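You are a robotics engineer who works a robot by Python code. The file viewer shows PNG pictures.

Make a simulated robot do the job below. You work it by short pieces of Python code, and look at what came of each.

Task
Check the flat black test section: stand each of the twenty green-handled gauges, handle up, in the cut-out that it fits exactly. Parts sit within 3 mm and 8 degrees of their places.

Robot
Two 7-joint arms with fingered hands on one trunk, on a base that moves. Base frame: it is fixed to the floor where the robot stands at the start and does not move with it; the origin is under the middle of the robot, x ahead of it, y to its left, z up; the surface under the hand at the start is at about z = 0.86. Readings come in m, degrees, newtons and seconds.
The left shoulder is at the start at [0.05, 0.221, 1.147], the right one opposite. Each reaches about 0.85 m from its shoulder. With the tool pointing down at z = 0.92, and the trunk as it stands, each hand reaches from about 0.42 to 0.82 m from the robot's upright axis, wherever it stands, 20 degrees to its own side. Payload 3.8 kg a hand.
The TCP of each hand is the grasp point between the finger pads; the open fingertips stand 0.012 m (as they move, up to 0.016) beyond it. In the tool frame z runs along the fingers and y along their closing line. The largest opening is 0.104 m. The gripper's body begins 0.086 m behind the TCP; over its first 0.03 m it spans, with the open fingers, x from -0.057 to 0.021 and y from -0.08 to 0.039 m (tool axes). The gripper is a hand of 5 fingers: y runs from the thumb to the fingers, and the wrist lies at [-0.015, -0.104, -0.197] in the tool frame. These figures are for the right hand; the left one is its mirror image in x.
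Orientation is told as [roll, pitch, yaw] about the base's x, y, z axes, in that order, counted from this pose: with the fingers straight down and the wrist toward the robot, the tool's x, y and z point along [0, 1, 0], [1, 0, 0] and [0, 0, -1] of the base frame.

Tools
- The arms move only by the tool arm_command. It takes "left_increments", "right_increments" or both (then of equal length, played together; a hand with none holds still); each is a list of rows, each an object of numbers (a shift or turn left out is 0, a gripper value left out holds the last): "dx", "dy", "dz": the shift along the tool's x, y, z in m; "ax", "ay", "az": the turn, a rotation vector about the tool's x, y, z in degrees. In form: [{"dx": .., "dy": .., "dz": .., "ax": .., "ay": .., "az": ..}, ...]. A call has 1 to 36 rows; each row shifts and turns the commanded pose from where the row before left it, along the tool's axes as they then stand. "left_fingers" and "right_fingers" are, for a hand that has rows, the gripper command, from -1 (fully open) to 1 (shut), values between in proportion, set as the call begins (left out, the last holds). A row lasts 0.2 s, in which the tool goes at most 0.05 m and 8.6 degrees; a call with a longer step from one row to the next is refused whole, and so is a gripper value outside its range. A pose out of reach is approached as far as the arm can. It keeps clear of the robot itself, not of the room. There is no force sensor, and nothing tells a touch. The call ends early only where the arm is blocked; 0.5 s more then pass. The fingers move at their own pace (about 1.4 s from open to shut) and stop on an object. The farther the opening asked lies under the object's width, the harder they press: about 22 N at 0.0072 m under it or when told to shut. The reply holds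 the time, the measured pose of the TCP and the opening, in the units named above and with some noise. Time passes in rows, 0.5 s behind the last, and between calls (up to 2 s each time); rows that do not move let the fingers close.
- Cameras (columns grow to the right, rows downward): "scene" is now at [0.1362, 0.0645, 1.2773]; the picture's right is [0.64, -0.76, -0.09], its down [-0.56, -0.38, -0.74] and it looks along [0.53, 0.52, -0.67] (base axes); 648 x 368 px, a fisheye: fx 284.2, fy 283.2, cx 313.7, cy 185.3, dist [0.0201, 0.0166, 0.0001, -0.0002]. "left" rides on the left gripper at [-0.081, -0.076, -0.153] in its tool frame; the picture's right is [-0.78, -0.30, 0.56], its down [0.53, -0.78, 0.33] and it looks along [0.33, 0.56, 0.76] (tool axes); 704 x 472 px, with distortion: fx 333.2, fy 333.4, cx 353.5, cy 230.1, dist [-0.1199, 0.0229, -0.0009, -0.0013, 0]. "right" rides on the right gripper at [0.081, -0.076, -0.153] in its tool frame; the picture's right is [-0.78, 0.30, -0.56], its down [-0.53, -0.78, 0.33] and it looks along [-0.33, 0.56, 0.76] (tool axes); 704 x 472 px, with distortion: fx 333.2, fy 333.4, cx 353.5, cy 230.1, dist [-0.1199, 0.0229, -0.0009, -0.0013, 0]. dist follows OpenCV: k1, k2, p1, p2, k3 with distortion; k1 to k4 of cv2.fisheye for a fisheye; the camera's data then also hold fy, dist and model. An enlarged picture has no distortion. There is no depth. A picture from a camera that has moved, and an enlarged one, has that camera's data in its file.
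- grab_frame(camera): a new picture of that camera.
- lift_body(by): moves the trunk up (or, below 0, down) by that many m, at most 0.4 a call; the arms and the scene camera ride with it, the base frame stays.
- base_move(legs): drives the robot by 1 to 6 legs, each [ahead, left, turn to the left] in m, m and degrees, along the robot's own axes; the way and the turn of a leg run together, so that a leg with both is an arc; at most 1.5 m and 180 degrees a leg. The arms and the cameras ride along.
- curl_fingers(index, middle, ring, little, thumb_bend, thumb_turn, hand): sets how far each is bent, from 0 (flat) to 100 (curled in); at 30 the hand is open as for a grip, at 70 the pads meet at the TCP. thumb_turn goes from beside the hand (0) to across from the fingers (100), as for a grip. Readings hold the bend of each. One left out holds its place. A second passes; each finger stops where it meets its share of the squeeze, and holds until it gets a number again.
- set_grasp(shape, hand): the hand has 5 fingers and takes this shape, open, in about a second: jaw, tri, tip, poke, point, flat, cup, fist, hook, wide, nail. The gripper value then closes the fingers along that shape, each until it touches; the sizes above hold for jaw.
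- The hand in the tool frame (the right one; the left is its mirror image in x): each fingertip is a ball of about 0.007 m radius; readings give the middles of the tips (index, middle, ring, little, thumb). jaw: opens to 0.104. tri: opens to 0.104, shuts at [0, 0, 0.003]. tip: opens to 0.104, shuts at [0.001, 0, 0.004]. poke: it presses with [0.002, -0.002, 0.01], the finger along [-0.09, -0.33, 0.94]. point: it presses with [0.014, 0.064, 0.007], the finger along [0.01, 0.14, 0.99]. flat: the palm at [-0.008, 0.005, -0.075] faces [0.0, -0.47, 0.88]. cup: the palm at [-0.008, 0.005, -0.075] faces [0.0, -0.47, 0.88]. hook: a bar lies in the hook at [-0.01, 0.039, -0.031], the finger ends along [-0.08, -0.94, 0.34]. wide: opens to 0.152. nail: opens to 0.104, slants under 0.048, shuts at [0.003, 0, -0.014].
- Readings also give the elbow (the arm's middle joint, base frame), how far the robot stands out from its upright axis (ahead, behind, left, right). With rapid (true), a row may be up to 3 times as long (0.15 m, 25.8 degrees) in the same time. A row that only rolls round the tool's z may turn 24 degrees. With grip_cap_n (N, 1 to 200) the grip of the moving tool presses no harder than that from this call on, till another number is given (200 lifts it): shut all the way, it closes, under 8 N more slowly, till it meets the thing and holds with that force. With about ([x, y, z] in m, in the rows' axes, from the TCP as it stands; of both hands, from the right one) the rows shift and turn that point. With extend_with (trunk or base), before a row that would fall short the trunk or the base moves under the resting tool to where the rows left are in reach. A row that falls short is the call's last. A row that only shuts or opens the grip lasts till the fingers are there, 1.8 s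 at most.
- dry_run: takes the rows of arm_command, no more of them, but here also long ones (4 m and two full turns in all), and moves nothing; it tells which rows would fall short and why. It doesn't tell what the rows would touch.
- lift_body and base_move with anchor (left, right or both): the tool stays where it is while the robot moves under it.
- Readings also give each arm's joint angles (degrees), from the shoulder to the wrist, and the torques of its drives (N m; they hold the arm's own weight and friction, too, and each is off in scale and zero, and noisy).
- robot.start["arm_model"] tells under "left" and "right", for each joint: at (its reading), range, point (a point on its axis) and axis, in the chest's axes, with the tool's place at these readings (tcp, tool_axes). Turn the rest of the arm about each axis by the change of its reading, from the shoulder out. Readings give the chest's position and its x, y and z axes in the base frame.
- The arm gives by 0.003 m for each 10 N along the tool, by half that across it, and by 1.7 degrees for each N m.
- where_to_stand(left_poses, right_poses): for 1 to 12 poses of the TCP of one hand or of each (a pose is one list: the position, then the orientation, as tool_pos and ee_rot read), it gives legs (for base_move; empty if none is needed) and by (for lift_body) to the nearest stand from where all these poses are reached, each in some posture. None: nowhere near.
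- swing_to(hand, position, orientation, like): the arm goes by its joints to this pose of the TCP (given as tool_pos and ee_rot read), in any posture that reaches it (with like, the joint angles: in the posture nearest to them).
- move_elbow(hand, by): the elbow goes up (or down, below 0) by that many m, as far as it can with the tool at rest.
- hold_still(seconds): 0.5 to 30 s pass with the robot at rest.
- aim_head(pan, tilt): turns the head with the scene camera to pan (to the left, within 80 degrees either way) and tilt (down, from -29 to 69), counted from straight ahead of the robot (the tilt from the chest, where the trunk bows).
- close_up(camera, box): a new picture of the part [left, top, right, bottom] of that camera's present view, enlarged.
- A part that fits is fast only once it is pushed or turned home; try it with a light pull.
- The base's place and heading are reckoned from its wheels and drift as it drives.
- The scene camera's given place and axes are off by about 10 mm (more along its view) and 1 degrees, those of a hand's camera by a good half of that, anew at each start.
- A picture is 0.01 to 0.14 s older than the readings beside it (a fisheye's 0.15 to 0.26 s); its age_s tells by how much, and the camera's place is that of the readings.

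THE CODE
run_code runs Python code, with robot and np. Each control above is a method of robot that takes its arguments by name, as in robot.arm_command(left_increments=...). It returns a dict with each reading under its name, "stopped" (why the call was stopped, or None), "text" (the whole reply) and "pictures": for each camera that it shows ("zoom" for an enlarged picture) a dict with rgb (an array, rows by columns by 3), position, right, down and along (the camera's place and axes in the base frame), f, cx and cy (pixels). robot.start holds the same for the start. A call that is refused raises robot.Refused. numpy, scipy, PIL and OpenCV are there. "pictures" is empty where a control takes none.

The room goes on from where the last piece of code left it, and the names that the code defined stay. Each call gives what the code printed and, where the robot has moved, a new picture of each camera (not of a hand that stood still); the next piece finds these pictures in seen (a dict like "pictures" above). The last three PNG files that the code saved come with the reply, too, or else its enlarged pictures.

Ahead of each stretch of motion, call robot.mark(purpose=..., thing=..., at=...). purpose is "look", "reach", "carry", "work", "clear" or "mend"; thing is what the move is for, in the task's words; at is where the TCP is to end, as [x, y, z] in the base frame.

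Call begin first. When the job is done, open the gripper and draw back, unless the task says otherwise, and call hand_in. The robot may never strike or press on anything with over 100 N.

Request:
begin()

```text
The code runs in /workdir/runs/start0.
t: 0.0
left_tool_pos: [0.307, 0.414, 1.1419]
left_ee_rot: [0.0, -0.1, 0.0]
left_width: 0.1036
left_shape: jaw
left_bend: [30.0, 30.0, 30.0, 30.0, 30.0, 97.0]
left_fingertips: [[-0.0068, 0.0579, 0.0032], [0.0102, 0.0595, 0.0041], [0.0289, 0.0597, 0.0001], [0.0424, 0.0566, -0.018], [0.0003, -0.059, 0.0019]]
left_joint angles: [-7.9, 68.1, 72.1, 128.9, 90.3, -111.2, 19.2]
left_joint torques: [6.28, 8.61, 4.24, -1.62, -0.27, 0.63, -0.03]
left_elbow: [0.0366, 0.5013, 1.0646]
right_tool_pos: [0.4684, 0.0802, 1.0951]
right_ee_rot: [0.0, 0.1, 0.0]
right_width: 0.1037
right_shape: jaw
right_bend: [30.0, 30.0, 30.0, 30.0, 30.0, 97.0]
right_fingertips: [[0.0068, 0.0581, 0.0028], [-0.0111, 0.0592, 0.0043], [-0.0276, 0.0591, -0.0003], [-0.0433, 0.0573, -0.019], [0.0004, -0.0587, 0.0025]]
right_joint angles: [101.4, 9.5, -69.2, 99.1, -122.0, 107.1, -101.6]
right_joint torques: [13.7, 0.88, 7.11, -0.28, -0.74, -0.2, -0.04]
right_elbow: [0.3401, -0.2411, 1.1746]
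trunk travel left (down, up): [-0.225, 0.231]
robot x, y, heading: [-0.0016, -0.001, 0.1]
stands out: [0.544, 0.326, 0.567, 0.303]
chest position: [0.0109, 0.0006, 1.1513]
chest axes: [[0.99, 0.0, -0.141], [0.0, 1.0, -0.0001], [0.141, 0.0001, 0.99]]
head pan, tilt: [40.2, 35.9]
at 0 s; pictures: scene, right, left
```

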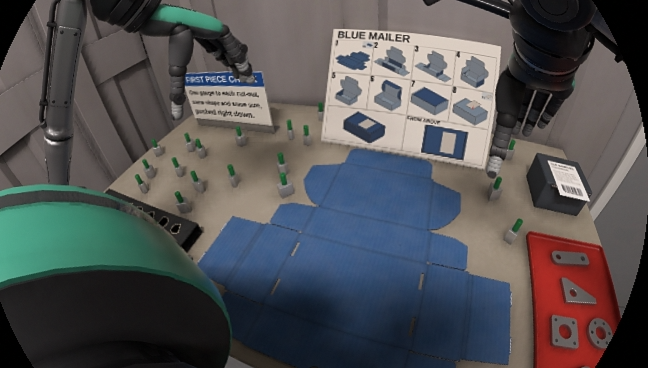

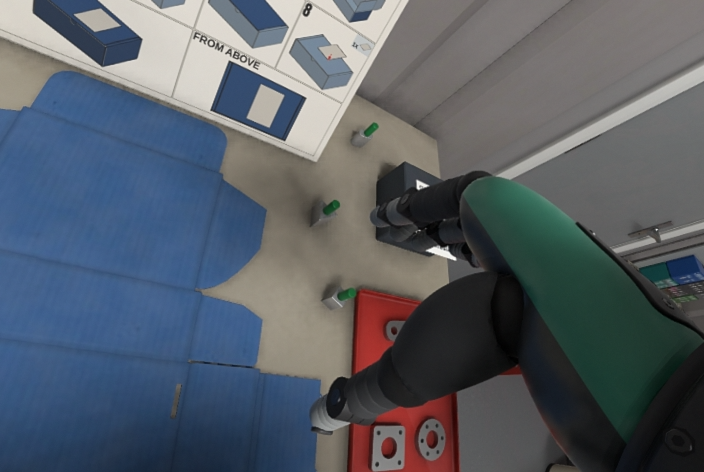

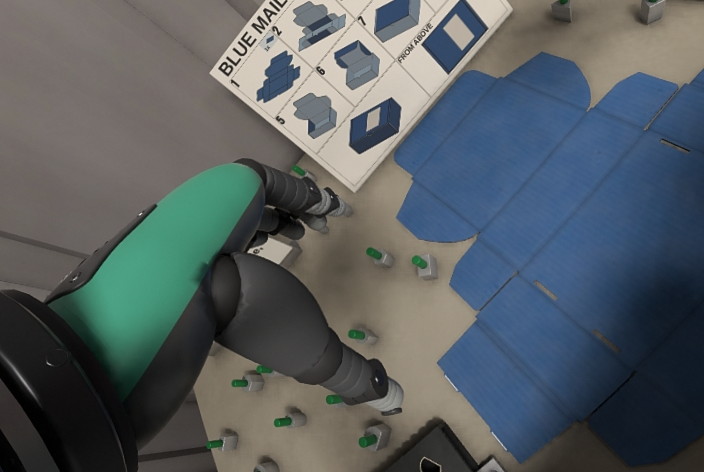

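```python
import json, os
print(robot.start.keys())
for k,v in robot.start.items():
    if k not in ('pictures','text'): print(k, v)
for c,p in robot.start['pictures'].items():
    print(c,{k:(v if k!='rgb' else v.shape) for k,v in p.items()})
print(os.getcwd(), os.listdir('.'))
r=robot.close_up(camera='scene',box=[170,50,300,150])
print(r['text']); print({k:(v if k!='rgb' else v.shape) for k,v in r['pictures']['zoom'].items()})
r=robot.close_up(camera='scene',box=[90,110,330,270])
```

```text
dict_keys(['stopped', 'text', 't', 'left_tool_pos', 'left_ee_rot', 'left_width', 'left_shape', 'left_bend', 'left_fingertips', 'left_joint angles', 'left_joint torques', 'left_elbow', 'right_tool_pos', 'right_ee_rot', 'right_width', 'right_shape', 'right_bend', 'right_fingertips', 'right_joint angles', 'right_joint torques', 'right_elbow', 'trunk travel left (down, up)', 'robot x, y, heading', 'stands out', 'chest position', 'chest axes', 'head pan, tilt', 'pictures', 'arm_model'])
stopped None
t 0.0
left_tool_pos [0.307, 0.414, 1.1419]
left_ee_rot [0.0, -0.1, 0.0]
left_width 0.1036
left_shape jaw
left_bend [30.0, 30.0, 30.0, 30.0, 30.0, 97.0]
left_fingertips [[-0.0068, 0.0579, 0.0032], [0.0102, 0.0595, 0.0041], [0.0289, 0.0597, 0.0001], [0.0424, 0.0566, -0.018], [0.0003, -0.059, 0.0019]]
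left_joint angles [-7.9, 68.1, 72.1, 128.9, 90.3, -111.2, 19.2]
left_joint torques [6.28, 8.61, 4.24, -1.62, -0.27, 0.63, -0.03]
left_elbow [0.0366, 0.5013, 1.0646]
right_tool_pos [0.4684, 0.0802, 1.0951]
right_ee_rot [0.0, 0.1, 0.0]
right_width 0.1037
right_shape jaw
right_bend [30.0, 30.0, 30.0, 30.0, 30.0, 97.0]
right_fingertips [[0.0068, 0.0581, 0.0028], [-0.0111, 0.0592, 0.0043], [-0.0276, 0.0591, -0.0003], [-0.0433, 0.0573, -0.019], [0.0004, -0.0587, 0.0025]]
right_joint angles [101.4, 9.5, -69.2, 99.1, -122.0, 107.1, -101.6]
right_joint torques [13.7, 0.88, 7.11, -0.28, -0.74, -0.2, -0.04]
right_elbow [0.3401, -0.2411, 1.1746]
trunk travel left (down, up) [-0.225, 0.231]
robot x, y, heading [-0.0016, -0.001, 0.1]
stands out [0.544, 0.326, 0.567, 0.303]
chest position [0.0109, 0.0006, 1.1513]
chest axes [[0.99, 0.0, -0.141], [0.0, 1.0, -0.0001], [0.141, 0.0001, 0.99]]
head pan, tilt [40.2, 35.9]
arm_model {'left': {'at': [-7.94, 68.09, 72.06, 128.94, 90.3, -111.23, 19.19], 'range': [[-66.0, 170.0], [-23.0, 147.0], [-147.0, 147.0], [2.0, 144.0], [-164.0, 164.0], [-115.0, 115.0], [-172.0, 172.0]], 'point': [[0.0397, 0.1519, 0.0003], [0.0397, 0.2209, 0.0003], [0.0352, 0.3022, -0.0321], [0.0373, 0.5024, -0.083], [0.0823, 0.4981, 0.0162], [0.1636, 0.4296, 0.2123], [0.2025, 0.4296, 0.1735]], 'axis': [[0.0, -1.0, -0.0001], [0.9904, 0.0, -0.1379], [0.0515, -0.9278, 0.3695], [0.9029, -0.1149, -0.4142], [-0.3643, 0.307, -0.8792], [-0.2329, -0.9441, -0.2331], [-0.7085, 0.0005, 0.7057]], 'slides': [False, False, False, False, False, False, False], 'tcp': [0.2948, 0.4145, 0.0318], 'tool_axes': [[0.001, 1.0, 0.0002], [0.99, -0.001, 0.1411], [0.1411, 0.0001, -0.99]]}, 'right': {'at': [101.42, 9.52, -69.18, 99.09, -122.0, 107.09, -101.57], 'range': [[-66.0, 170.0], [-23.0, 147.0],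 [-147.0, 147.0], [2.0, 144.0], [-164.0, 164.0], [-115.0, 115.0], [-172.0, 172.0]], 'point': [[0.0397, -0.1522, 0.0002], [0.0397, -0.2213, 0.0002], [0.1244, -0.2357, 0.0173], [0.3244, -0.2423, 0.0685], [0.3454, -0.1445, 0.112], [0.3292, 0.0643, 0.1886], [0.3681, 0.0643, 0.1498]], 'axis': [[0.0, -1.0, -0.0001], [0.1981, 0.0001, -0.9802], [0.9667, -0.1653, 0.1954], [-0.2428, -0.3506, 0.9045], [-0.0727, 0.9364, 0.3434], [-0.6917, 0.2007, -0.6937], [0.7082, 0.0002, -0.706]], 'slides': [False, False, False, False, False, False, False], 'tcp': [0.4604, 0.0794, 0.008], 'tool_axes': [[0.0, 1.0, 0.0002], [0.9901, 0.0, 0.1407], [0.1407, 0.0002, -0.9901]]}}
scene {'position': array([0.1362, 0.0645, 1.2773]), 'right': array([ 0.6387, -0.7641, -0.0909]), 'down': array([-0.5582, -0.3788, -0.7382]), 'along': array([ 0.5296,  0.5222, -0.6684]), 'f': 284.2, 'cx': 313.7, 'cy': 185.3, 'fy': 283.2, 'dist': array([ 0.0201,  0.0166,  0.0001, -0.0002]), 'model': 'fisheye', 'age_s': 0.206, 'rgb': (368, 648, 3)}
right {'position': array([0.3919, 0.163 , 1.2485]), 'right': array([ 0.2978, -0.7765,  0.5553]), 'down': array([-0.777 , -0.5351, -0.3316]), 'along': array([ 0.5547, -0.3328, -0.7626]), 'f': 333.2, 'cx': 353.5, 'cy': 230.1, 'fy': 333.4, 'dist': array([-0.1199,  0.0229, -0.0009, -0.0013,  0.    ]), 'model': 'radial', 'age_s': 0.048, 'rgb': (472, 704, 3)}
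left {'position': array([0.231 , 0.334 , 1.2952]), 'right': array([-0.297 , -0.7749, -0.558 ]), 'down': array([-0.776 ,  0.5363, -0.3319]), 'along': array([ 0.5565,  0.3345, -0.7607]), 'f': 333.2, 'cx': 353.5, 'cy': 230.1, 'fy': 333.4, 'dist': array([-0.1199,  0.0229, -0.0009, -0.0013,  0.    ]), 'model': 'radial', 'age_s': 0.026, 'rgb': (472, 704, 3)}
/workdir/runs/start0 ['now.json', '.link', '.new', '.mark', '.shown', 'printed.txt', 'pics']
4.17 times; it has an f, cx and cy of its own
{'position': array([0.1362, 0.0645, 1.2773]), 'right': array([ 0.6387, -0.7641, -0.0909]), 'down': array([-0.5582, -0.3788, -0.7382]), 'along': array([ 0.5296,  0.5222, -0.6684]), 'f': 1184.0, 'cx': 704.9, 'cy': 731.4, 'age_s': 0.206, 'rgb': (648, 648, 3)}
at 0 s; pictures: 002_zoom.png, 003_zoom.png
```

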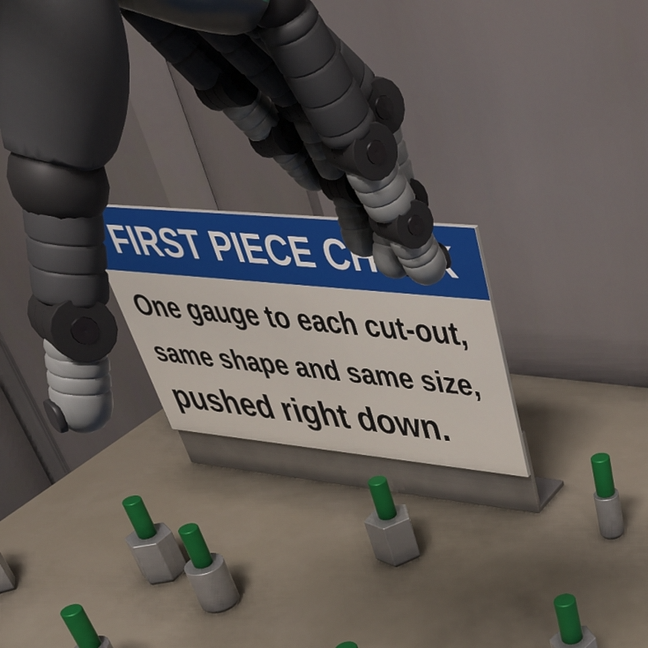

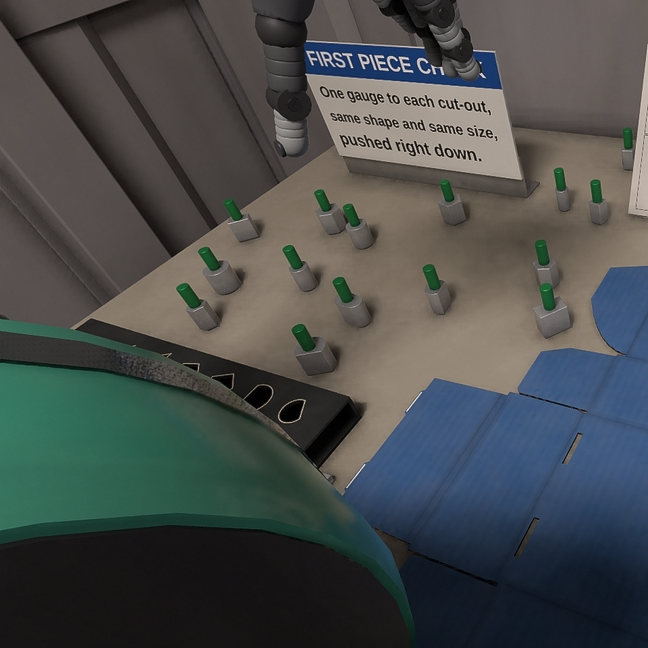

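```python
import cv2, pickle, time
from PIL import Image, ImageDraw
from scipy.spatial.transform import Rotation as Rot
np.set_printoptions(precision=4,suppress=True,linewidth=160)
def camR(p): return np.array([p['right'],p['down'],p['along']]).T   # cam->base
def undist(p,uv):
    uv=np.atleast_2d(np.array(uv,float))
    K=np.array([[p['f'],0,p['cx']],[0,p.get('fy',p['f']),p['cy']],[0,0,1.]])
    m=p.get('model')
    if m=='fisheye': n=cv2.fisheye.undistortPoints(uv.reshape(-1,1,2),K,np.array(p['dist'],float)).reshape(-1,2)
    elif m=='radial': n=cv2.undistortPointsIter(uv.reshape(-1,1,2),K,np.array(p['dist'],float),None,None,(3,50,1e-9)).reshape(-1,2)
    else: n=(uv-[p['cx'],p['cy']])/[p['f'],p.get('fy',p['f'])]
    return n
def rays(p,uv):
    n=undist(p,uv); d=np.c_[n,np.ones(len(n))]@camR(p).T
    return d/np.linalg.norm(d,axis=1,keepdims=True)
def onz(p,uv,z):
    d=rays(p,uv); o=np.array(p['position']); t=(z-o[2])/d[:,2]
    return o+d*t[:,None]
def proj(p,X):
    X=np.atleast_2d(np.array(X,float)); c=(X-np.array(p['position']))@np.linalg.inv(camR(p)).T
    K=np.array([[p['f'],0,p['cx']],[0,p.get('fy',p['f']),p['cy']],[0,0,1.]])
    m=p.get('model')
    if m=='fisheye': return cv2.fisheye.projectPoints(c.reshape(-1,1,3),np.zeros(3),np.zeros(3),K,np.array(p['dist'],float))[0].reshape(-1,2)
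    if m=='radial': return cv2.projectPoints(c,np.zeros(3),np.zeros(3),K,np.array(p['dist'],float))[0].reshape(-1,2)
    return c[:,:2]/c[:,2:]*[p['f'],p.get('fy',p['f'])]+[p['cx'],p['cy']]
def save(img,name): Image.fromarray(np.ascontiguousarray(img).astype(np.uint8)).save(name)
def ortho(p,x0,x1,y0,y1,z,res):
    # top view: up=+x, left=+y
    xs=np.arange(x1,x0,-res); ys=np.arange(y1,y0,-res)
    X,Y=np.meshgrid(xs,ys,indexing='ij')
    P=np.c_[X.ravel(),Y.ravel(),np.full(X.size,z)]
    uv=proj(p,P).astype(np.float32)
    behind=((P-p['position'])@np.array(p['along']))<0.02
    uv[behind]=-10
    return cv2.remap(p['rgb'],uv[:,0].reshape(X.shape),uv[:,1].reshape(X.shape),cv2.INTER_LINEAR)
S0=robot.start['pictures']
for c in S0:
    o=ortho(S0[c],0.0,1.0,-0.5,1.0,0.86,0.0015)
    for x in np.arange(0,1.01,0.1): cv2.line(o,(0,int((1-x)/0.0015)),(12,int((1-x)/0.0015)),(255,255,0),1); cv2.putText(o,'%.1f'%x,(14,int((1-x)/0.0015)+4),0,0.4,(255,255,0))
    for y in np.arange(-0.5,1.01,0.1): cv2.line(o,(int((1-y)/0.0015),0),(int((1-y)/0.0015),12),(255,255,0),1); cv2.putText(o,'%.1f'%y,(int((1-y)/0.0015)-10,24),0,0.4,(255,255,0))
    save(o,f'o_{c}.png')
```

```text
at 0 s; pictures: o_scene.png, o_right.png, o_left.png
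```

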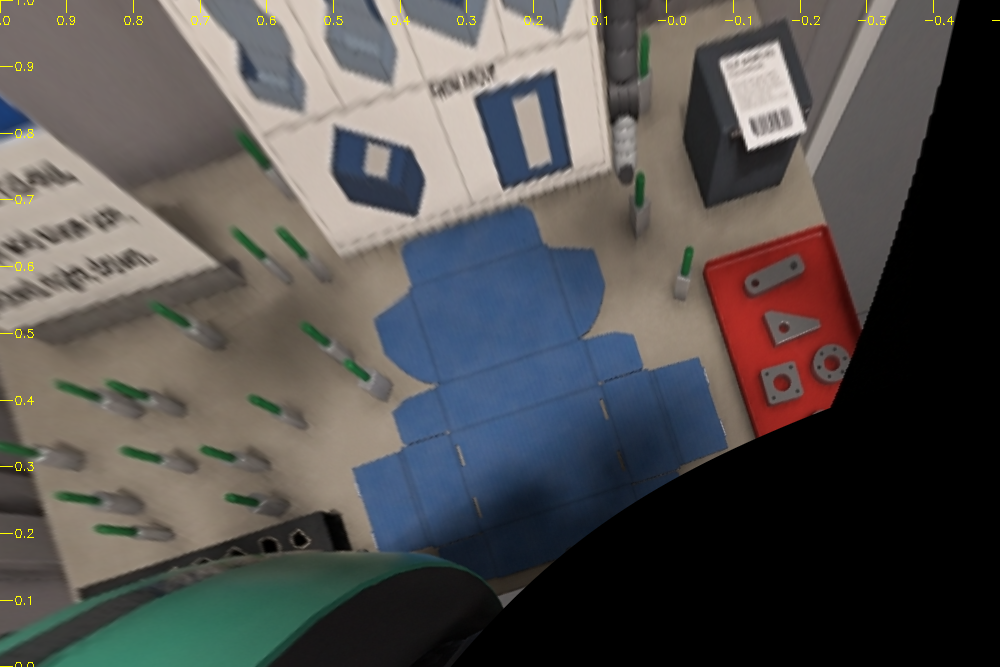

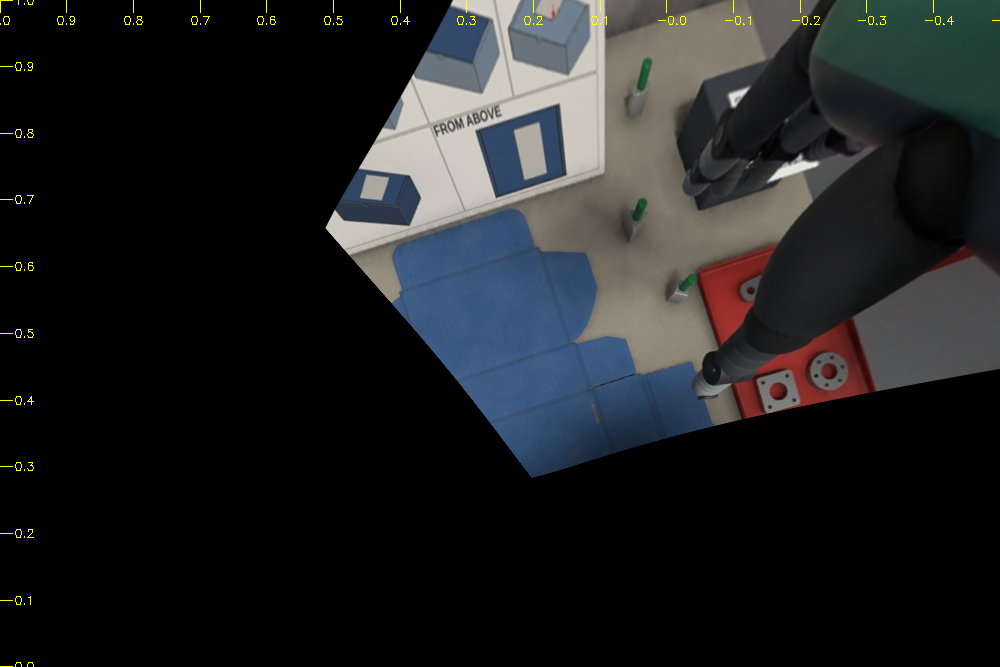

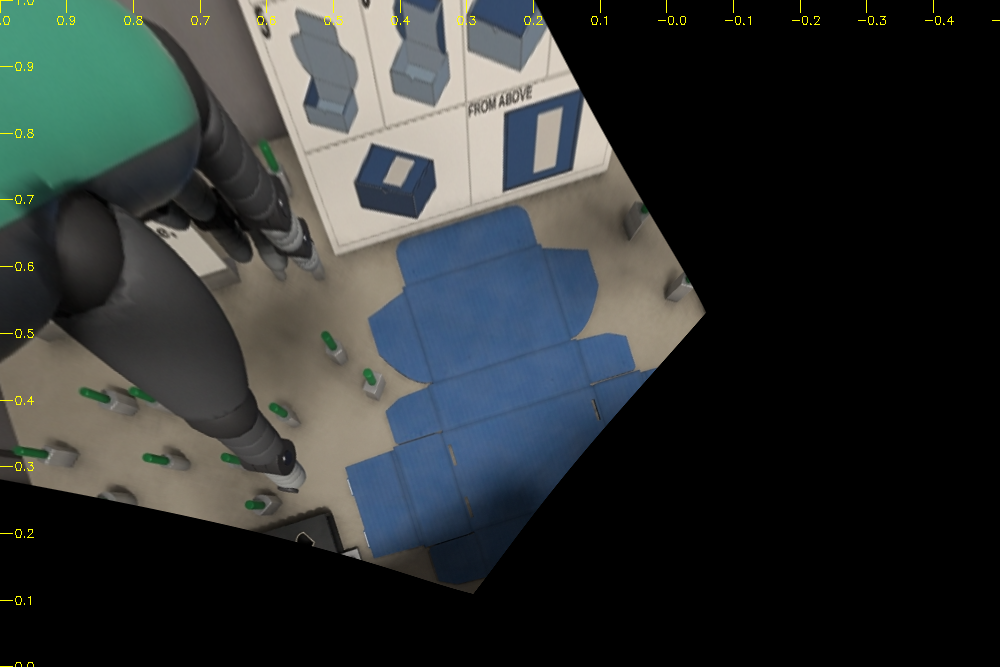

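```python
def zoom(cam,u,v,half):
    r=robot.close_up(camera=cam,box=[int(round(u-half)),int(round(v-half)),int(round(u+half)),int(round(v+half))])
    p=r['pictures']['zoom']; p['cam']=cam; p['txt']=r['text']
    return p
Z0=[]
for (u,v) in [(345,215),(345,295),(365,135)]:
    p=zoom('right',u,v,40); Z0.append(p); print(p['txt'],p['rgb'].shape,p['f'])
save(np.hstack([p['rgb'] for p in Z0]),'a.png')
Z1=[]
for (u,v) in [(400,260),(260,400),(350,420)]:
    p=zoom('left',u,v,50); Z1.append(p); print(p['txt'],p['rgb'].shape,p['f'])
save(np.hstack([p['rgb'] for p in Z1]),'b.png')
Z2=[]
for (u,v) in [(165,165),(180,225),(290,160)]:
    p=zoom('scene',u,v,40); Z2.append(p); print(p['txt'],p['rgb'].shape,p['f'])
save(np.hstack([p['rgb'] for p in Z2]),'c.png')
```

```text
5.90 times; it has an f, cx and cy of its own (474, 704, 3) 1965.7
5.81 times; it has an f, cx and cy of its own (474, 704, 3) 1935.0
5.72 times; it has an f, cx and cy of its own (474, 704, 3) 1905.4
4.66 times; it has an f, cx and cy of its own (474, 704, 3) 1551.8
4.09 times; it has an f, cx and cy of its own (474, 704, 3) 1364.2
4.15 times; it has an f, cx and cy of its own (474, 704, 3) 1381.7
5.98 times; it has an f, cx and cy of its own (648, 648, 3) 1700.3
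6.16 times; it has an f, cx and cy of its own (648, 648, 3) 1749.6
7.84 times; it has an f, cx and cy of its own (648, 648, 3) 2228.0
at 0 s; pictures: c.png
```

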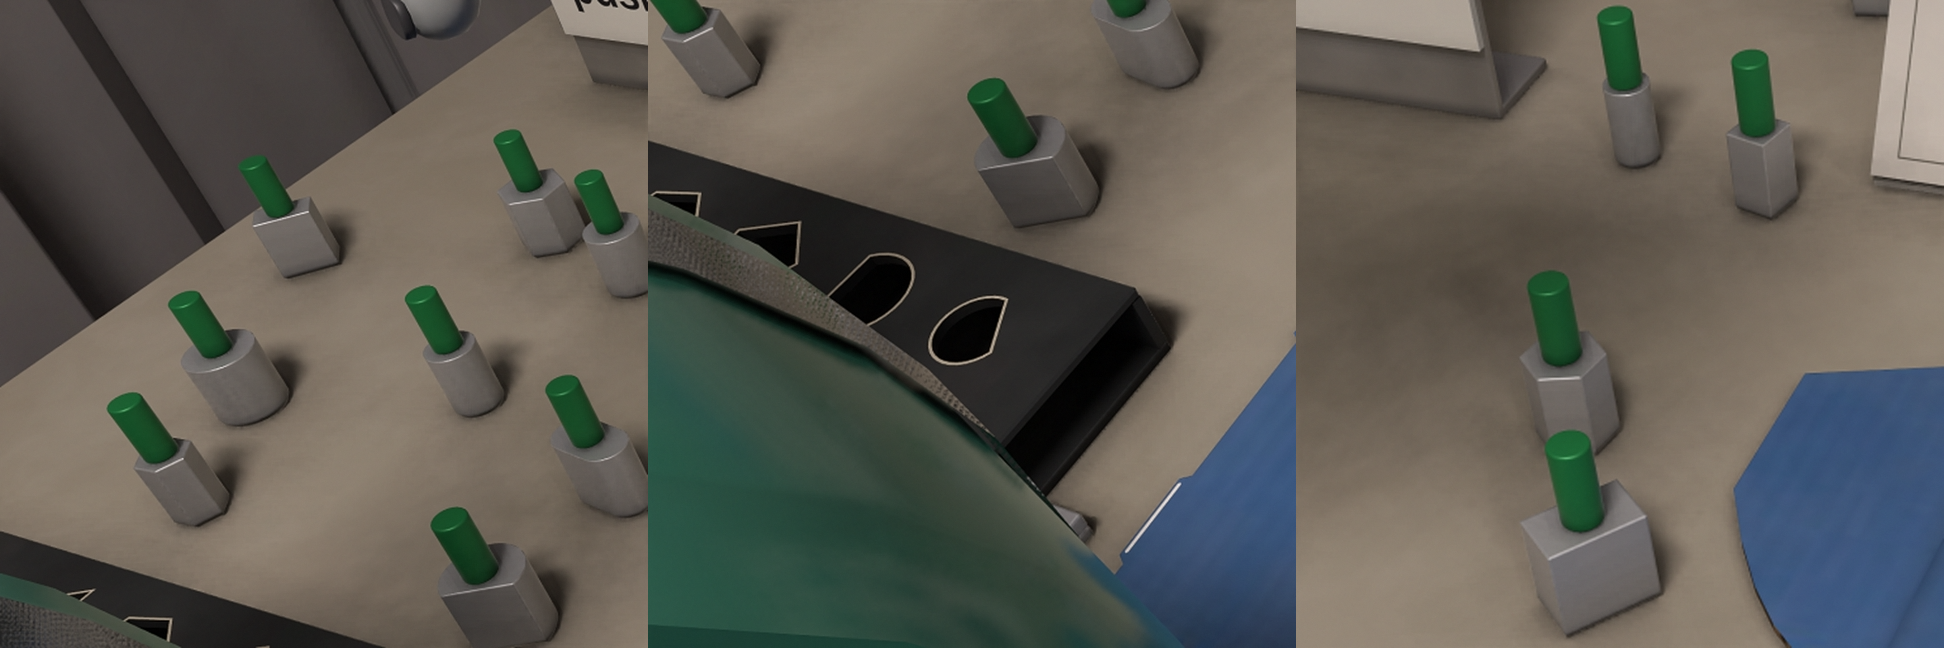

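View /workdir/runs/start0/a.png

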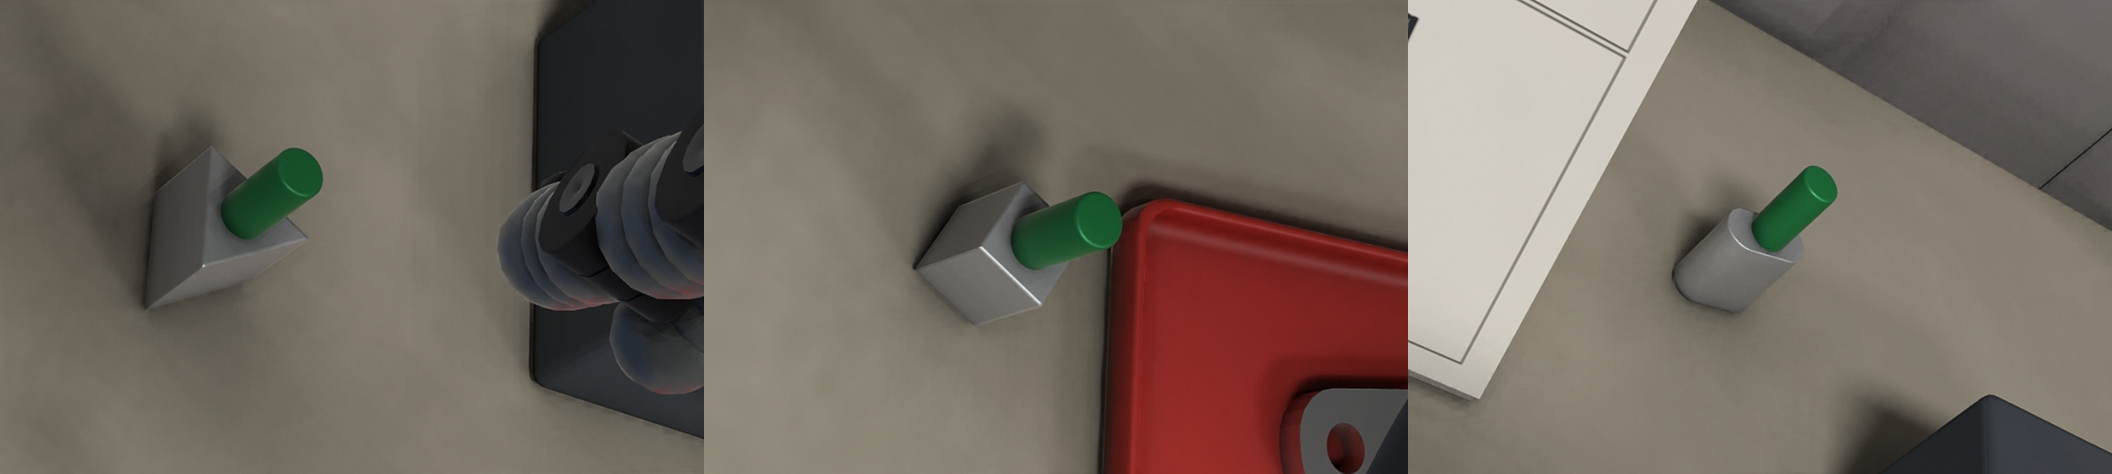

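View /workdir/runs/start0/b.png

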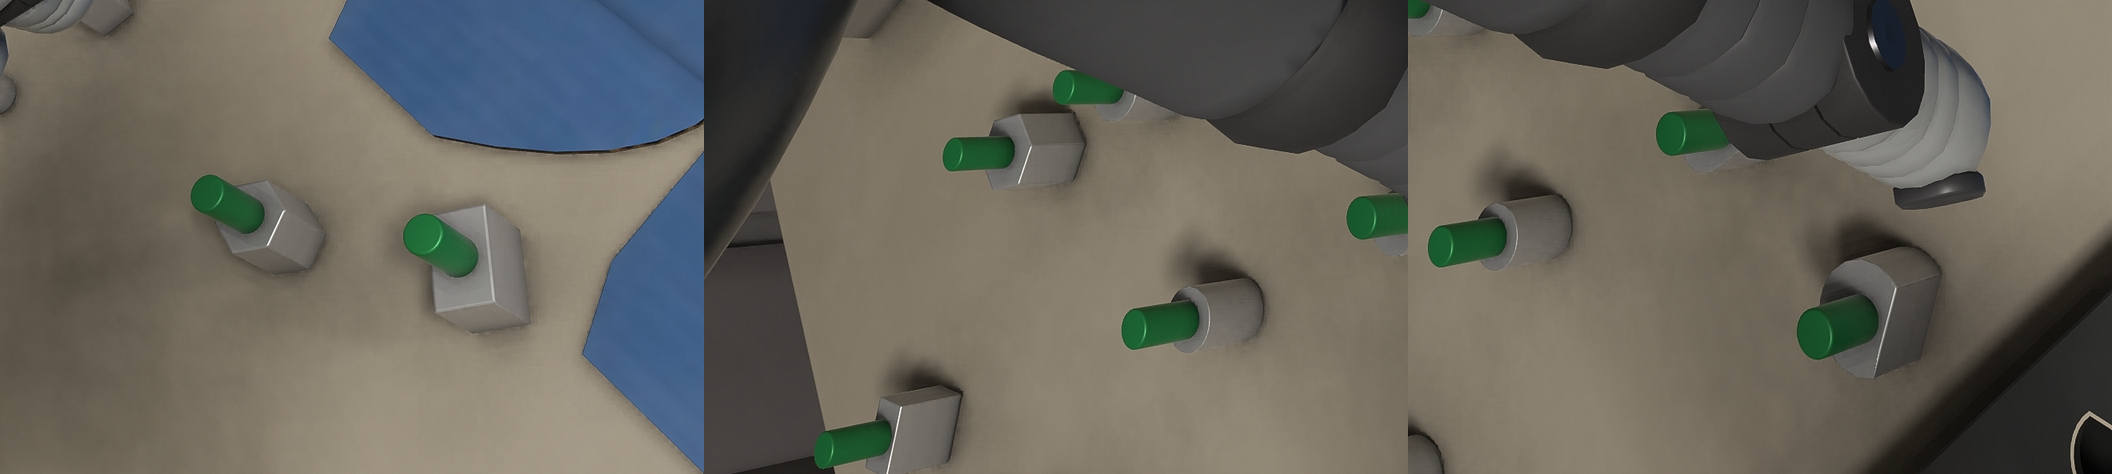

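```python
for i in range(3):
    r=robot.grab_frame(camera='left'); p=r['pictures']['left']
    print(p['position'],p['along'],p['right'],{k:v for k,v in r.items() if k not in('pictures',)})
print(open('now.json').read()[:1500]); print(os.listdir('pics'))
print([m for m in dir(robot) if not m.startswith('_')])
```

```text
[0.231  0.334  1.2952] [ 0.5565  0.3345 -0.7607] [-0.297  -0.7749 -0.558 ] {'stopped': None, 'text': 'taken', 'taken': ''}
[0.231  0.334  1.2952] [ 0.5565  0.3345 -0.7607] [-0.297  -0.7749 -0.558 ] {'stopped': None, 'text': 'taken', 'taken': ''}
[0.231  0.334  1.2952] [ 0.5565  0.3345 -0.7607] [-0.297  -0.7749 -0.558 ] {'stopped': None, 'text': 'taken', 'taken': ''}
{"scene": "pics/001_scene", "right": "pics/001_right", "left": "pics/001_left"}
['011_zoom.png', '001_scene.png', '014_left.png', '001_right.png', '007_zoom.json', '012_zoom.json', '004_zoom.png', '008_zoom.png', '000_scene.png', '003_zoom.json', '005_zoom.png', '000_left.json', '001_right.json', '000_left.png', '002_zoom.json', '000_scene.json', '015_left.png', '012_zoom.png', '011_zoom.json', '013_left.json', '007_zoom.png', '010_zoom.json', '008_zoom.json', '013_left.png', '009_zoom.png', '000_right.png', '001_left.png', '001_left.json', '015_left.json', '014_left.json', '006_zoom.json', '006_zoom.png', '004_zoom.json', '010_zoom.png', '003_zoom.png', '009_zoom.json', '002_zoom.png', '005_zoom.json', '001_scene.json', '000_right.json']
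['Refused', 'start']
at 0 s; pictures: none, as the robot has not moved
```

```python
DB=[]; STATION=0
ST={k:v for k,v in robot.start.items() if k not in('pictures','arm_model','text')}
def upd(r):
    for k,v in r.items():
        if k not in('pictures','text'): ST[k]=v
    return r
def rec(p,cam,tag=None):
    p=dict(p); p['cam']=cam; p['station']=STATION; p['st']=dict(ST); p['tag']=tag; p['id']=len(DB); DB.append(p); return p
CUR={c:rec(S0[c],c,'full') for c in S0}
def full(cam):
    r=robot.grab_frame(camera=cam); p=rec(r['pictures'][cam],cam,'full'); CUR[cam]=p; return p
def zbox(cam,box,tag=None):
    r=robot.close_up(camera=cam,box=[int(round(b)) for b in box]); return rec(r['pictures']['zoom'],cam,tag)
def zat(cam,X,mag=6.0,tag=None):
    # enlarged picture centred on a 3D point
    p=CUR[cam]; X=np.array(X,float)
    c=(X-p['position'])@camR(p); n=c[:2]/c[2]
    H,W=(648,648) if cam=='scene' else (474,704)
    hw=np.array([W,H])/2/(p['f']*mag)
    uv=proj(p,X)[0]
    lo,hi=3,300
    for _ in range(18):
        h=(lo+hi)/2; b=np.array([[uv[0]+sx*h,uv[1]+sy*h*H/W] for sx in(-1,1) for sy in(-1,1)])
        nn=undist(p,b); ext=(nn.max(0)-nn.min(0))/2
        if (ext/hw).max()>1: hi=h
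        else: lo=h
    h=lo; Hh,Ww=p['rgb'].shape[:2]
    box=[max(0,uv[0]-h),max(0,uv[1]-h*H/W),min(Ww,uv[0]+h),min(Hh,uv[1]+h*H/W)]
    return zbox(cam,box,tag)
pts=[(152,150),(147,175),(143,188),(191,148),(202,155),(182,172),(198,185),(185,208),(241,141),(235,182),(291,135),(307,139),(321,117),(283,170),(285,191),(509,155),(495,193),(510,236)]
G0=onz(S0['scene'],pts,0.872); print(G0)
zs=[zat('scene',g+[0,0,0.012],6,tag=('g',i)) for i,g in enumerate(G0)]
print([round(z['f']/284.2,1) for z in zs])
for cam in('left','right'):
    for i,g in enumerate(G0):
        uv=proj(CUR[cam],g+[0,0,.012])[0]; c=(g-CUR[cam]['position'])@camR(CUR[cam])
        if 10<uv[0]<694 and 10<uv[1]<465 and np.hypot(*c[:2])/c[2]<1.6 and c[2]>0:
            z=zat(cam,g+[0,0,0.012],6,tag=('g',i)); print(cam,i,round(z['f']/333.2,1))
robot.mark(purpose='look',thing='room beside the table and the test section',at=ST['left_tool_pos'])
r=upd(robot.aim_head(pan=80,tilt=32)); print(r['text'])
```

```text
[[ 0.2966  0.912   0.872 ]
 [ 0.2289  0.7932  0.872 ]
 [ 0.1963  0.7471  0.872 ]
 [ 0.3794  0.7841  0.872 ]
 [ 0.3789  0.7173  0.872 ]
 [ 0.3023  0.7016  0.872 ]
 [ 0.3013  0.6131  0.872 ]
 [ 0.2375  0.5715  0.872 ]
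 [ 0.4842  0.6692  0.872 ]
 [ 0.3632  0.54    0.872 ]
 [ 0.5798  0.5647  0.872 ]
 [ 0.5876  0.5132  0.872 ]
 [ 0.7022  0.5575  0.872 ]
 [ 0.4577  0.4745  0.872 ]
 [ 0.4089  0.4204  0.872 ]
 [ 0.8339  0.0341  0.872 ]
 [ 0.6599  0.0387  0.872 ]
 [ 0.5573 -0.0193  0.872 ]]
[6.0, 6.0, 6.0, 6.0, 6.0, 6.0, 5.9, 6.0, 6.0, 6.0, 6.0, 6.0, 6.0, 5.9, 6.0, 6.1, 6.0, 6.0]
left 0 6.9
left 3 6.0
left 4 6.0
left 5 6.0
left 6 5.9
left 7 6.0
left 8 6.0
left 9 6.0
left 10 6.0
left 11 6.0
left 12 6.0
left 13 6.0
left 14 6.0
right 15 5.9
right 16 6.0
right 17 6.0
t: 1.5
left_tool_pos: [0.307, 0.414, 1.142]
left_ee_rot: [0.0, -0.1, 0.0]
left_width: 0.1036
left_shape: jaw
left_bend: [30.0, 30.0, 30.0, 30.0, 30.0, 97.0]
left_fingertips: [[-0.0068, 0.0579, 0.0032], [0.0102, 0.0595, 0.0041], [0.0289, 0.0597, 0.0001], [0.0424, 0.0566, -0.018], [0.0003, -0.059, 0.0019]]
left_joint angles: [-7.9, 68.1, 72.1, 128.9, 90.3, -111.2, 19.2]
left_joint torques: [6.24, 8.68, 4.47, -1.53, -0.27, 0.63, 0.01]
left_elbow: [0.0366, 0.5013, 1.0646]
right_tool_pos: [0.4683, 0.0801, 1.0951]
right_ee_rot: [0.0, 0.1, 0.0]
right_width: 0.1037
right_shape: jaw
right_bend: [30.0, 30.0, 30.0, 30.0, 30.0, 97.0]
right_fingertips: [[0.0068, 0.0581, 0.0028], [-0.0111, 0.0592, 0.0043], [-0.0276, 0.0591, -0.0003], [-0.0433, 0.0573, -0.019], [0.0004, -0.0587, 0.0025]]
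right_joint angles: [101.4, 9.5, -69.2, 99.1, -122.0, 107.1, -101.6]
right_joint torques: [14.33, 0.57, 7.24, -1.18, -0.68, -0.18, -0.05]
right_elbow: [0.3401, -0.2411, 1.1746]
trunk travel left (down, up): [-0.225, 0.231]
robot x, y, heading: [-0.0016, -0.001, 0.1]
stands out: [0.544, 0.326, 0.567, 0.303]
chest position: [0.0108, 0.0006, 1.1513]
chest axes: [[0.99, 0.0, -0.141], [0.0, 1.0, -0.0001], [0.141, 0.0001, 0.99]]
head pan, tilt: [80.0, 32.0]
at 1 s; pictures: scene, 047_zoom.png, 048_zoom.png, 049_zoom.png
```

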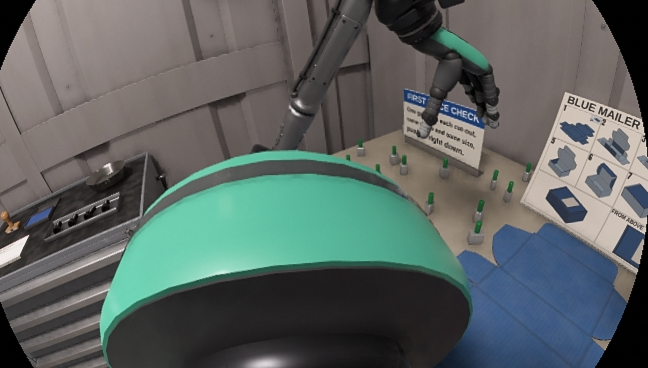

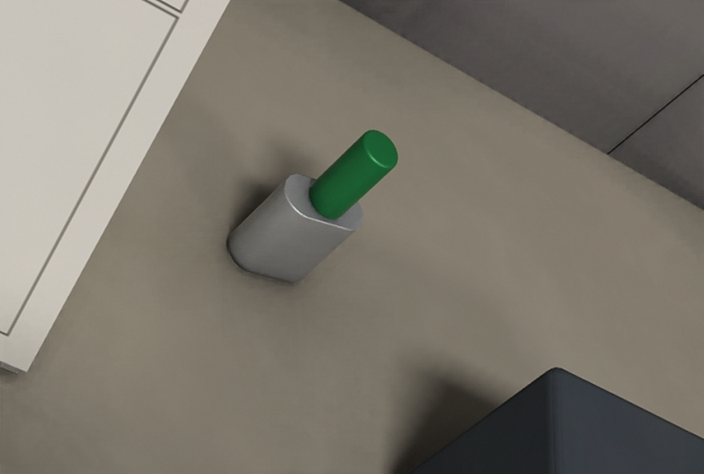

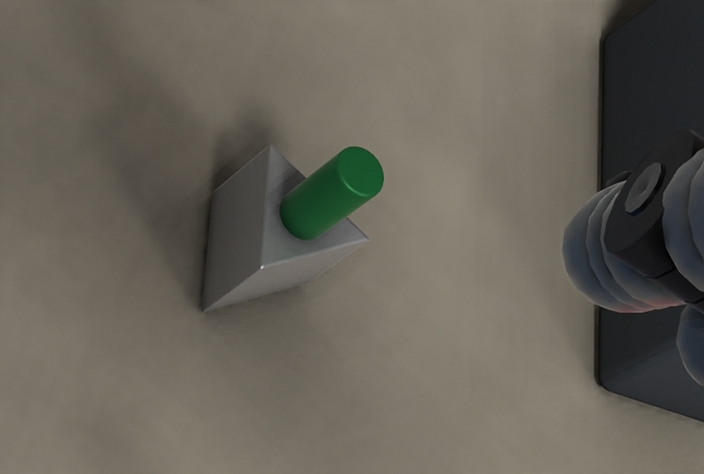

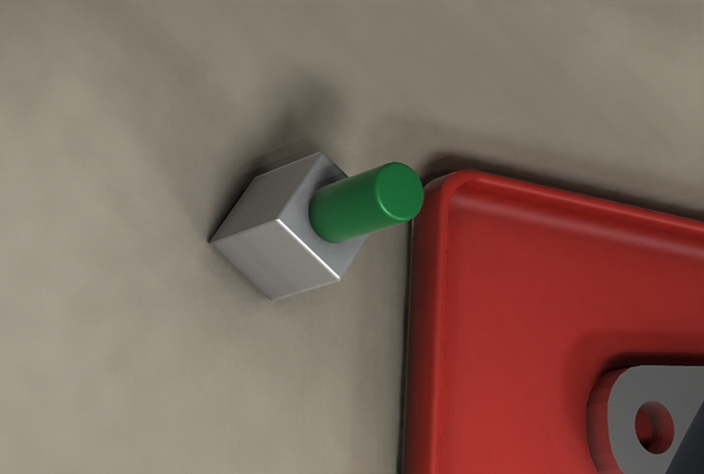

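```python
p=rec(seen['scene'],'scene','full'); CUR['scene']=p
TH=np.radians(17.0); U=np.array([np.cos(TH),np.sin(TH),0]); V=np.array([-np.sin(TH),np.cos(TH),0])
def uv_(X): X=np.atleast_2d(X); return np.c_[X@U,X@V,X[:,2]]
for z in(0.8,0.9,1.0):
    print(z,uv_(onz(p,[(133,235),(148,152),(0,280),(0,212)],z)))
print(uv_(G0))
print(p['position'],p['along'],p['right'])
z=zbox('scene',[0,130,200,330])
AM=robot.start['arm_model']
def fk(hand,q):
    m=AM[hand]; R=np.eye(3); t=np.zeros(3); J=[]
    for i in range(7):
        a=np.array(m['axis'][i]); a=a/np.linalg.norm(a); pt=np.array(m['point'][i])
        J.append((R@pt+t,R@a))
        Ri=Rot.from_rotvec(a*np.radians(q[i]-m['at'][i])).as_matrix()
        t=R@(pt-Ri@pt)+t; R=R@Ri
    return R@np.array(m['tcp'])+t, R@np.array(m['tool_axes']).T, J
for h in('left','right'):
    P,R,J=fk(h,ST[h+'_joint angles']); C=np.array(ST['chest axes']).T
    print(C@P+ST['chest position'],C@R)
    P,R,J=fk(h,[0]*7); print('zero',P,R); [print(j) for j in J]
```

```text
0.8 [[-0.2242  0.8956  0.8   ]
 [-0.2077  1.6867  0.8   ]
 [-0.9039  0.9705  0.8   ]
 [-1.4231  1.8341  0.8   ]]
0.9 [[-0.1573  0.7286  0.9   ]
 [-0.1441  1.359   0.9   ]
 [-0.699   0.7883  0.9   ]
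 [-1.1127  1.4765  0.9   ]]
1.0 [[-0.0904  0.5617  1.    ]
 [-0.0806  1.0314  1.    ]
 [-0.494   0.6061  1.    ]
 [-0.8023  1.119   1.    ]]
[[ 0.5503  0.7854  0.872 ]
 [ 0.4508  0.6916  0.872 ]
 [ 0.4062  0.6571  0.872 ]
 [ 0.592   0.6389  0.872 ]
 [ 0.5721  0.5752  0.872 ]
 [ 0.4942  0.5826  0.872 ]
 [ 0.4673  0.4982  0.872 ]
 [ 0.3942  0.4771  0.872 ]
 [ 0.6587  0.4984  0.872 ]
 [ 0.5052  0.4102  0.872 ]
 [ 0.7196  0.3705  0.872 ]
 [ 0.712   0.319   0.872 ]
 [ 0.8345  0.3278  0.872 ]
 [ 0.5764  0.32    0.872 ]
 [ 0.514   0.2825  0.872 ]
 [ 0.8074 -0.2112  0.872 ]
 [ 0.6423 -0.1559  0.872 ]
 [ 0.5273 -0.1814  0.872 ]]
[0.0792 0.101  1.2924] [ 0.0707  0.8351 -0.5456] [ 0.975  -0.1733 -0.1388]
[0.3072 0.4153 1.1417] [[ 0.0004  1.      0.0019]
 [ 1.     -0.0004 -0.0006]
 [-0.0006  0.0019 -1.    ]]
zero [ 0.0046  0.2059 -0.8401] [[-0.0001  0.7986 -0.6018]
 [ 1.      0.0001 -0.    ]
 [ 0.     -0.6018 -0.7986]]
(array([0.0397, 0.1519, 0.0003]), array([ 0.    , -1.    , -0.0001]))
(array([0.0397, 0.2209, 0.0003]), array([ 1.    , -0.    ,  0.0002]))
(array([ 0.0397,  0.2209, -0.0873]), array([-0.0002, -0.0001,  1.    ]))
(array([ 0.0694,  0.2209, -0.2918]), array([ 0., -1., -0.]))
(array([ 0.0399,  0.2209, -0.3967]), array([-0.0001,  0.    ,  1.    ]))
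(array([ 0.0398,  0.2209, -0.6198]), array([ 0.0001, -1.    , -0.    ]))
(array([ 0.0398,  0.2209, -0.6747]), array([-0.    , -0.0001,  1.    ]))
[0.4675 0.0801 1.094 ] [[-0.0008  1.     -0.0007]
 [ 1.      0.0008 -0.0007]
 [-0.0007 -0.0007 -1.    ]]
zero [ 0.0044 -0.206  -0.8402] [[ 0.      0.7986 -0.6019]
 [ 1.      0.0002  0.0002]
 [ 0.0003 -0.6019 -0.7986]]
(array([ 0.0397, -0.1522,  0.0002]), array([ 0.    , -1.    , -0.0001]))
(array([ 0.0397, -0.2213,  0.0002]), array([-1.    ,  0.    , -0.0001]))
(array([ 0.0397, -0.2212, -0.0874]), array([ 0.0001,  0.0002, -1.    ]))
(array([ 0.0693, -0.2212, -0.2918]), array([ 0.    , -1.    , -0.0002]))
(array([ 0.0397, -0.2212, -0.3968]), array([ 0.0001,  0.0002, -1.    ]))
(array([ 0.0397, -0.2211, -0.6198]), array([-0.    , -1.    , -0.0002]))
(array([ 0.0397, -0.2211, -0.6748]), array([-0.    ,  0.0003, -1.    ]))
at 1 s; pictures: 052_zoom.png
```

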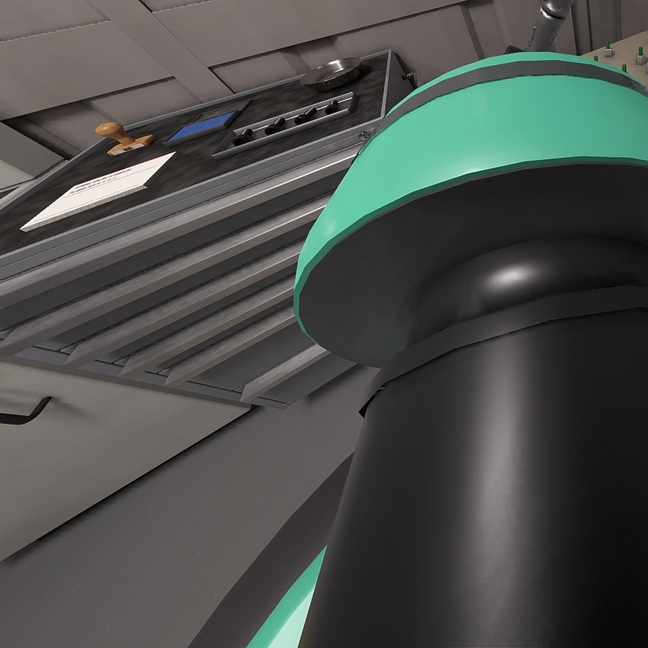

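```python
z=DB[-1]
print(uv_(onz(z,[(5,560),(250,408)],0.0)))
for zz in(0.8,0.85,0.9,0.95): print(zz,uv_(onz(z,[(0,262),(378,118),(390,50),(130,128)],zz)))
print(onz(z,[(353,455),(260,545),(190,645)],0.25))
from scipy.optimize import least_squares
R0=np.array([[0,1,0],[1,0,0],[0,0,-1.]]).T
def Rtool(rpy): return Rot.from_euler('xyz',rpy,degrees=True).as_matrix()@R0
def rpy_of(R): return Rot.from_matrix(R@R0.T).as_euler('xyz',degrees=True)
# analytic sweep: wrist centre + swivel
def wrist_off(hand):
    P,R,J=fk(hand,[0]*7); return R.T@(J[5][0]-P), R
def ik_all(hand,Pc,Rc,n=72):
    """all postures (over swivel) for tool pose in chest frame; returns list of q"""
    s=1 if hand=='left' else -1
    off,Rz=wrist_off(hand); W=Pc+Rc@off; S=np.array([0.0397,0.221*s,0.0002]); d=W-S; L=np.linalg.norm(d)
    a=np.array([0.0297,0,-0.292]); b=np.array([-0.0297,0,-0.328]); la,lb=np.linalg.norm(a),np.linalg.norm(b)
    c=(L*L-la*la-lb*lb)/(2*la*lb)
    if abs(c)>1: return np.zeros((0,7)),np.zeros((0,3))
    a0=np.arctan2(0.0297,0.292)+np.arctan2(0.0297,0.328)
    q4=np.arccos(c)+a0
    R4=Rot.from_rotvec([0,-q4,0]).as_matrix(); w0=a+R4@b
    Ra=Rot.align_vectors([d/L],[w0/L])[0]
    sw=np.linspace(-np.pi,np.pi,n,endpoint=False)
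    R3=(Rot.from_rotvec(np.outer(sw,d/L))*Ra)
    e=R3.as_euler('YXZ')
    E=S+R3.apply(a)
    Rw=(R3*Rot.from_matrix(R4)).inv()*Rot.from_matrix(Rc@Rz.T)
    w=Rw.as_euler('ZYZ')
    out=[];EE=[]
    for alt in(0,1):
        e2=e.copy()
        if alt: e2=np.c_[e[:,0]+np.pi,np.pi-e[:,1],e[:,2]+np.pi]
        for alt2 in(0,1):
            w2=w.copy()
            if alt2: w2=np.c_[w[:,0]+np.pi,-w[:,1],w[:,2]+np.pi]
            q=np.c_[-e2[:,0],s*e2[:,1],s*e2[:,2],np.full(n,q4),s*w2[:,0],-w2[:,1],s*w2[:,2]]
            q=(np.degrees(q)+180)%360-180
            out.append(q);EE.append(E)
    q=np.vstack(out);E=np.vstack(EE); rg=np.array(AM[hand]['range'])
    ok=((q>=rg[:,0])&(q<=rg[:,1])).all(1)
    return q[ok],E[ok]
for h in('left','right'):
    P,R,J=fk(h,ST[h+'_joint angles']); q,E=ik_all(h,P,R,360); i=np.abs(q-ST[h+'_joint angles']).max(1).argmin(); print(len(q),q[i],ST[h+'_joint angles'],wrist_off(h)[0])
```

```text
[[-1.5243  0.7713  0.    ]
 [-0.9818  0.7909  0.    ]]
0.8 [[-1.0036  0.9566  0.8   ]
 [-0.2114  0.9972  0.8   ]
 [-0.2136  1.6815  0.8   ]
 [-1.196   1.6419  0.8   ]]
0.85 [[-0.891   0.8669  0.85  ]
 [-0.1792  0.9034  0.85  ]
 [-0.1812  1.5182  0.85  ]
 [-1.0638  1.4826  0.85  ]]
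0.9 [[-0.7784  0.7773  0.9   ]
 [-0.1471  0.8096  0.9   ]
 [-0.1488  1.3549  0.9   ]
 [-0.9317  1.3233  0.9   ]]
0.95 [[-0.6658  0.6876  0.95  ]
 [-0.1149  0.7158  0.95  ]
 [-0.1165  1.1916  0.95  ]
 [-0.7996  1.1641  0.95  ]]
[[-0.5769  0.2555  0.25  ]
 [-0.7302  0.169   0.25  ]
 [-0.7915  0.0848  0.25  ]]
180 [  -7.1061   68.0025   71.4807  128.9395   90.144  -111.4811   19.2411] [-7.9, 68.1, 72.1, 128.9, 90.3, -111.2, 19.2] [ 0.015  -0.1044 -0.1972]
212 [ 101.2326    9.5155  -69.0355   99.1933 -122.1614  107.2495 -101.6784] [101.4, 9.5, -69.2, 99.1, -122.0, 107.1, -101.6] [-0.0151 -0.1045 -0.1973]
at 1 s; pictures: none, as the robot has not moved
```

```python
Cc=np.array(ST['chest axes']).T; Cp=np.array(ST['chest position'])
def yawset(hand,X,Cp=Cp,Cc=Cc,step=10,marg=4):
    ok=[]; rg=np.array(AM[hand]['range'])
    for yaw in range(-180,180,step):
        q,E=ik_all(hand,Cc.T@(np.array(X)-Cp),Cc.T@Rtool([0,0,yaw]),48)
        if len(q):
            g=((q>=rg[:,0]+marg)&(q<=rg[:,1]-marg)).all(1)
            Eb=E@Cc.T+Cp; s=1 if hand=='left' else -1
            g&=(Eb[:,2]>0.97)&((E[:,1]*s>0.17)|(E[:,0]>0.22))
            ok.append(g.any())
        else: ok.append(False)
    return np.array(ok)
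print(' '*12+''.join('|' if y%90==0 else ' ' for y in range(-180,180,10)))
for dz in(0,0.1):
  print('dz',dz)
  for x in(0.25,0.35,0.45,0.55,0.65,0.75):
    for y in(-0.1,0.1,0.3,0.5):
        o=yawset('left',[x,y,0.91],Cp+[0,0,dz]); print('%.2f %5.2f  '%(x,y)+''.join('#' if k else '.' for k in o))
```

```text
|        |        |        |        
dz 0
0.25 -0.10  ####################################
0.25  0.10  #######...................##########
0.25  0.30  ###########.....................####
0.25  0.50  #####################........#######
0.35 -0.10  ####################################
0.35  0.10  ############..........##############
0.35  0.30  ###############...........##########
0.35  0.50  ####################################
0.45 -0.10  ###########################.........
0.45  0.10  ####################################
0.45  0.30  ####################################
0.45  0.50  ####################################
0.55 -0.10  ......###################...........
0.55  0.10  .################################...
0.55  0.30  #.##################################
0.55  0.50  ...........#######################..
0.65 -0.10  ...........##########...............
0.65  0.10  .........##################.........
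0.65  0.30  ...........##################.......
0.65  0.50  ...............#############........
0.75 -0.10  ....................................
0.75  0.10  ...............######...............
0.75  0.30  ................########............
0.75  0.50  ....................................
dz 0.1
0.25 -0.10  ########################...#########
0.25  0.10  #########...............############
0.25  0.30  #############.................######
0.25  0.50  ####################################
0.35 -0.10  ####################################
0.35  0.10  ###############.....################
0.35  0.30  #################.......############
0.35  0.50  ####################################
0.45 -0.10  .#########################..........
0.45  0.10  ####################################
0.45  0.30  ####################################
0.45  0.50  ####################################
0.55 -0.10  .......#################............
0.55  0.10  ...##############################...
0.55  0.30  ....################################
0.55  0.50  ............#####################...
0.65 -0.10  ............########................
0.65  0.10  ..........################..........
0.65  0.30  ...........##################.......
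0.65  0.50  ................###########.........
0.75 -0.10  ....................................
0.75  0.10  .................##.................
0.75  0.30  ..................####..............
0.75  0.50  ....................................
at 1 s; pictures: none, as the robot has not moved
```

```python
zs=[]
for i,g in enumerate(G0[:15]):
    uv=proj(CUR['scene'],g)[0]
    if i in(0,3,4,8,9,10,11,12,13,14): zs.append(zat('scene',g+[0,0,0.012],6,tag=('g',i)))
robot.mark(purpose='look',thing='gauges on the right of the table',at=ST['right_tool_pos'])
r=upd(robot.aim_head(pan=-5,tilt=45)); 
p=full('scene'); print(p['position'],p['along'])
save(cv2.resize(p['rgb'],None,fx=2,fy=2,interpolation=cv2.INTER_CUBIC),'a.png')
```

```text
[ 0.1492 -0.0079  1.26  ] [ 0.5969 -0.0623 -0.7999]
at 3 s; pictures: scene, a.png
```

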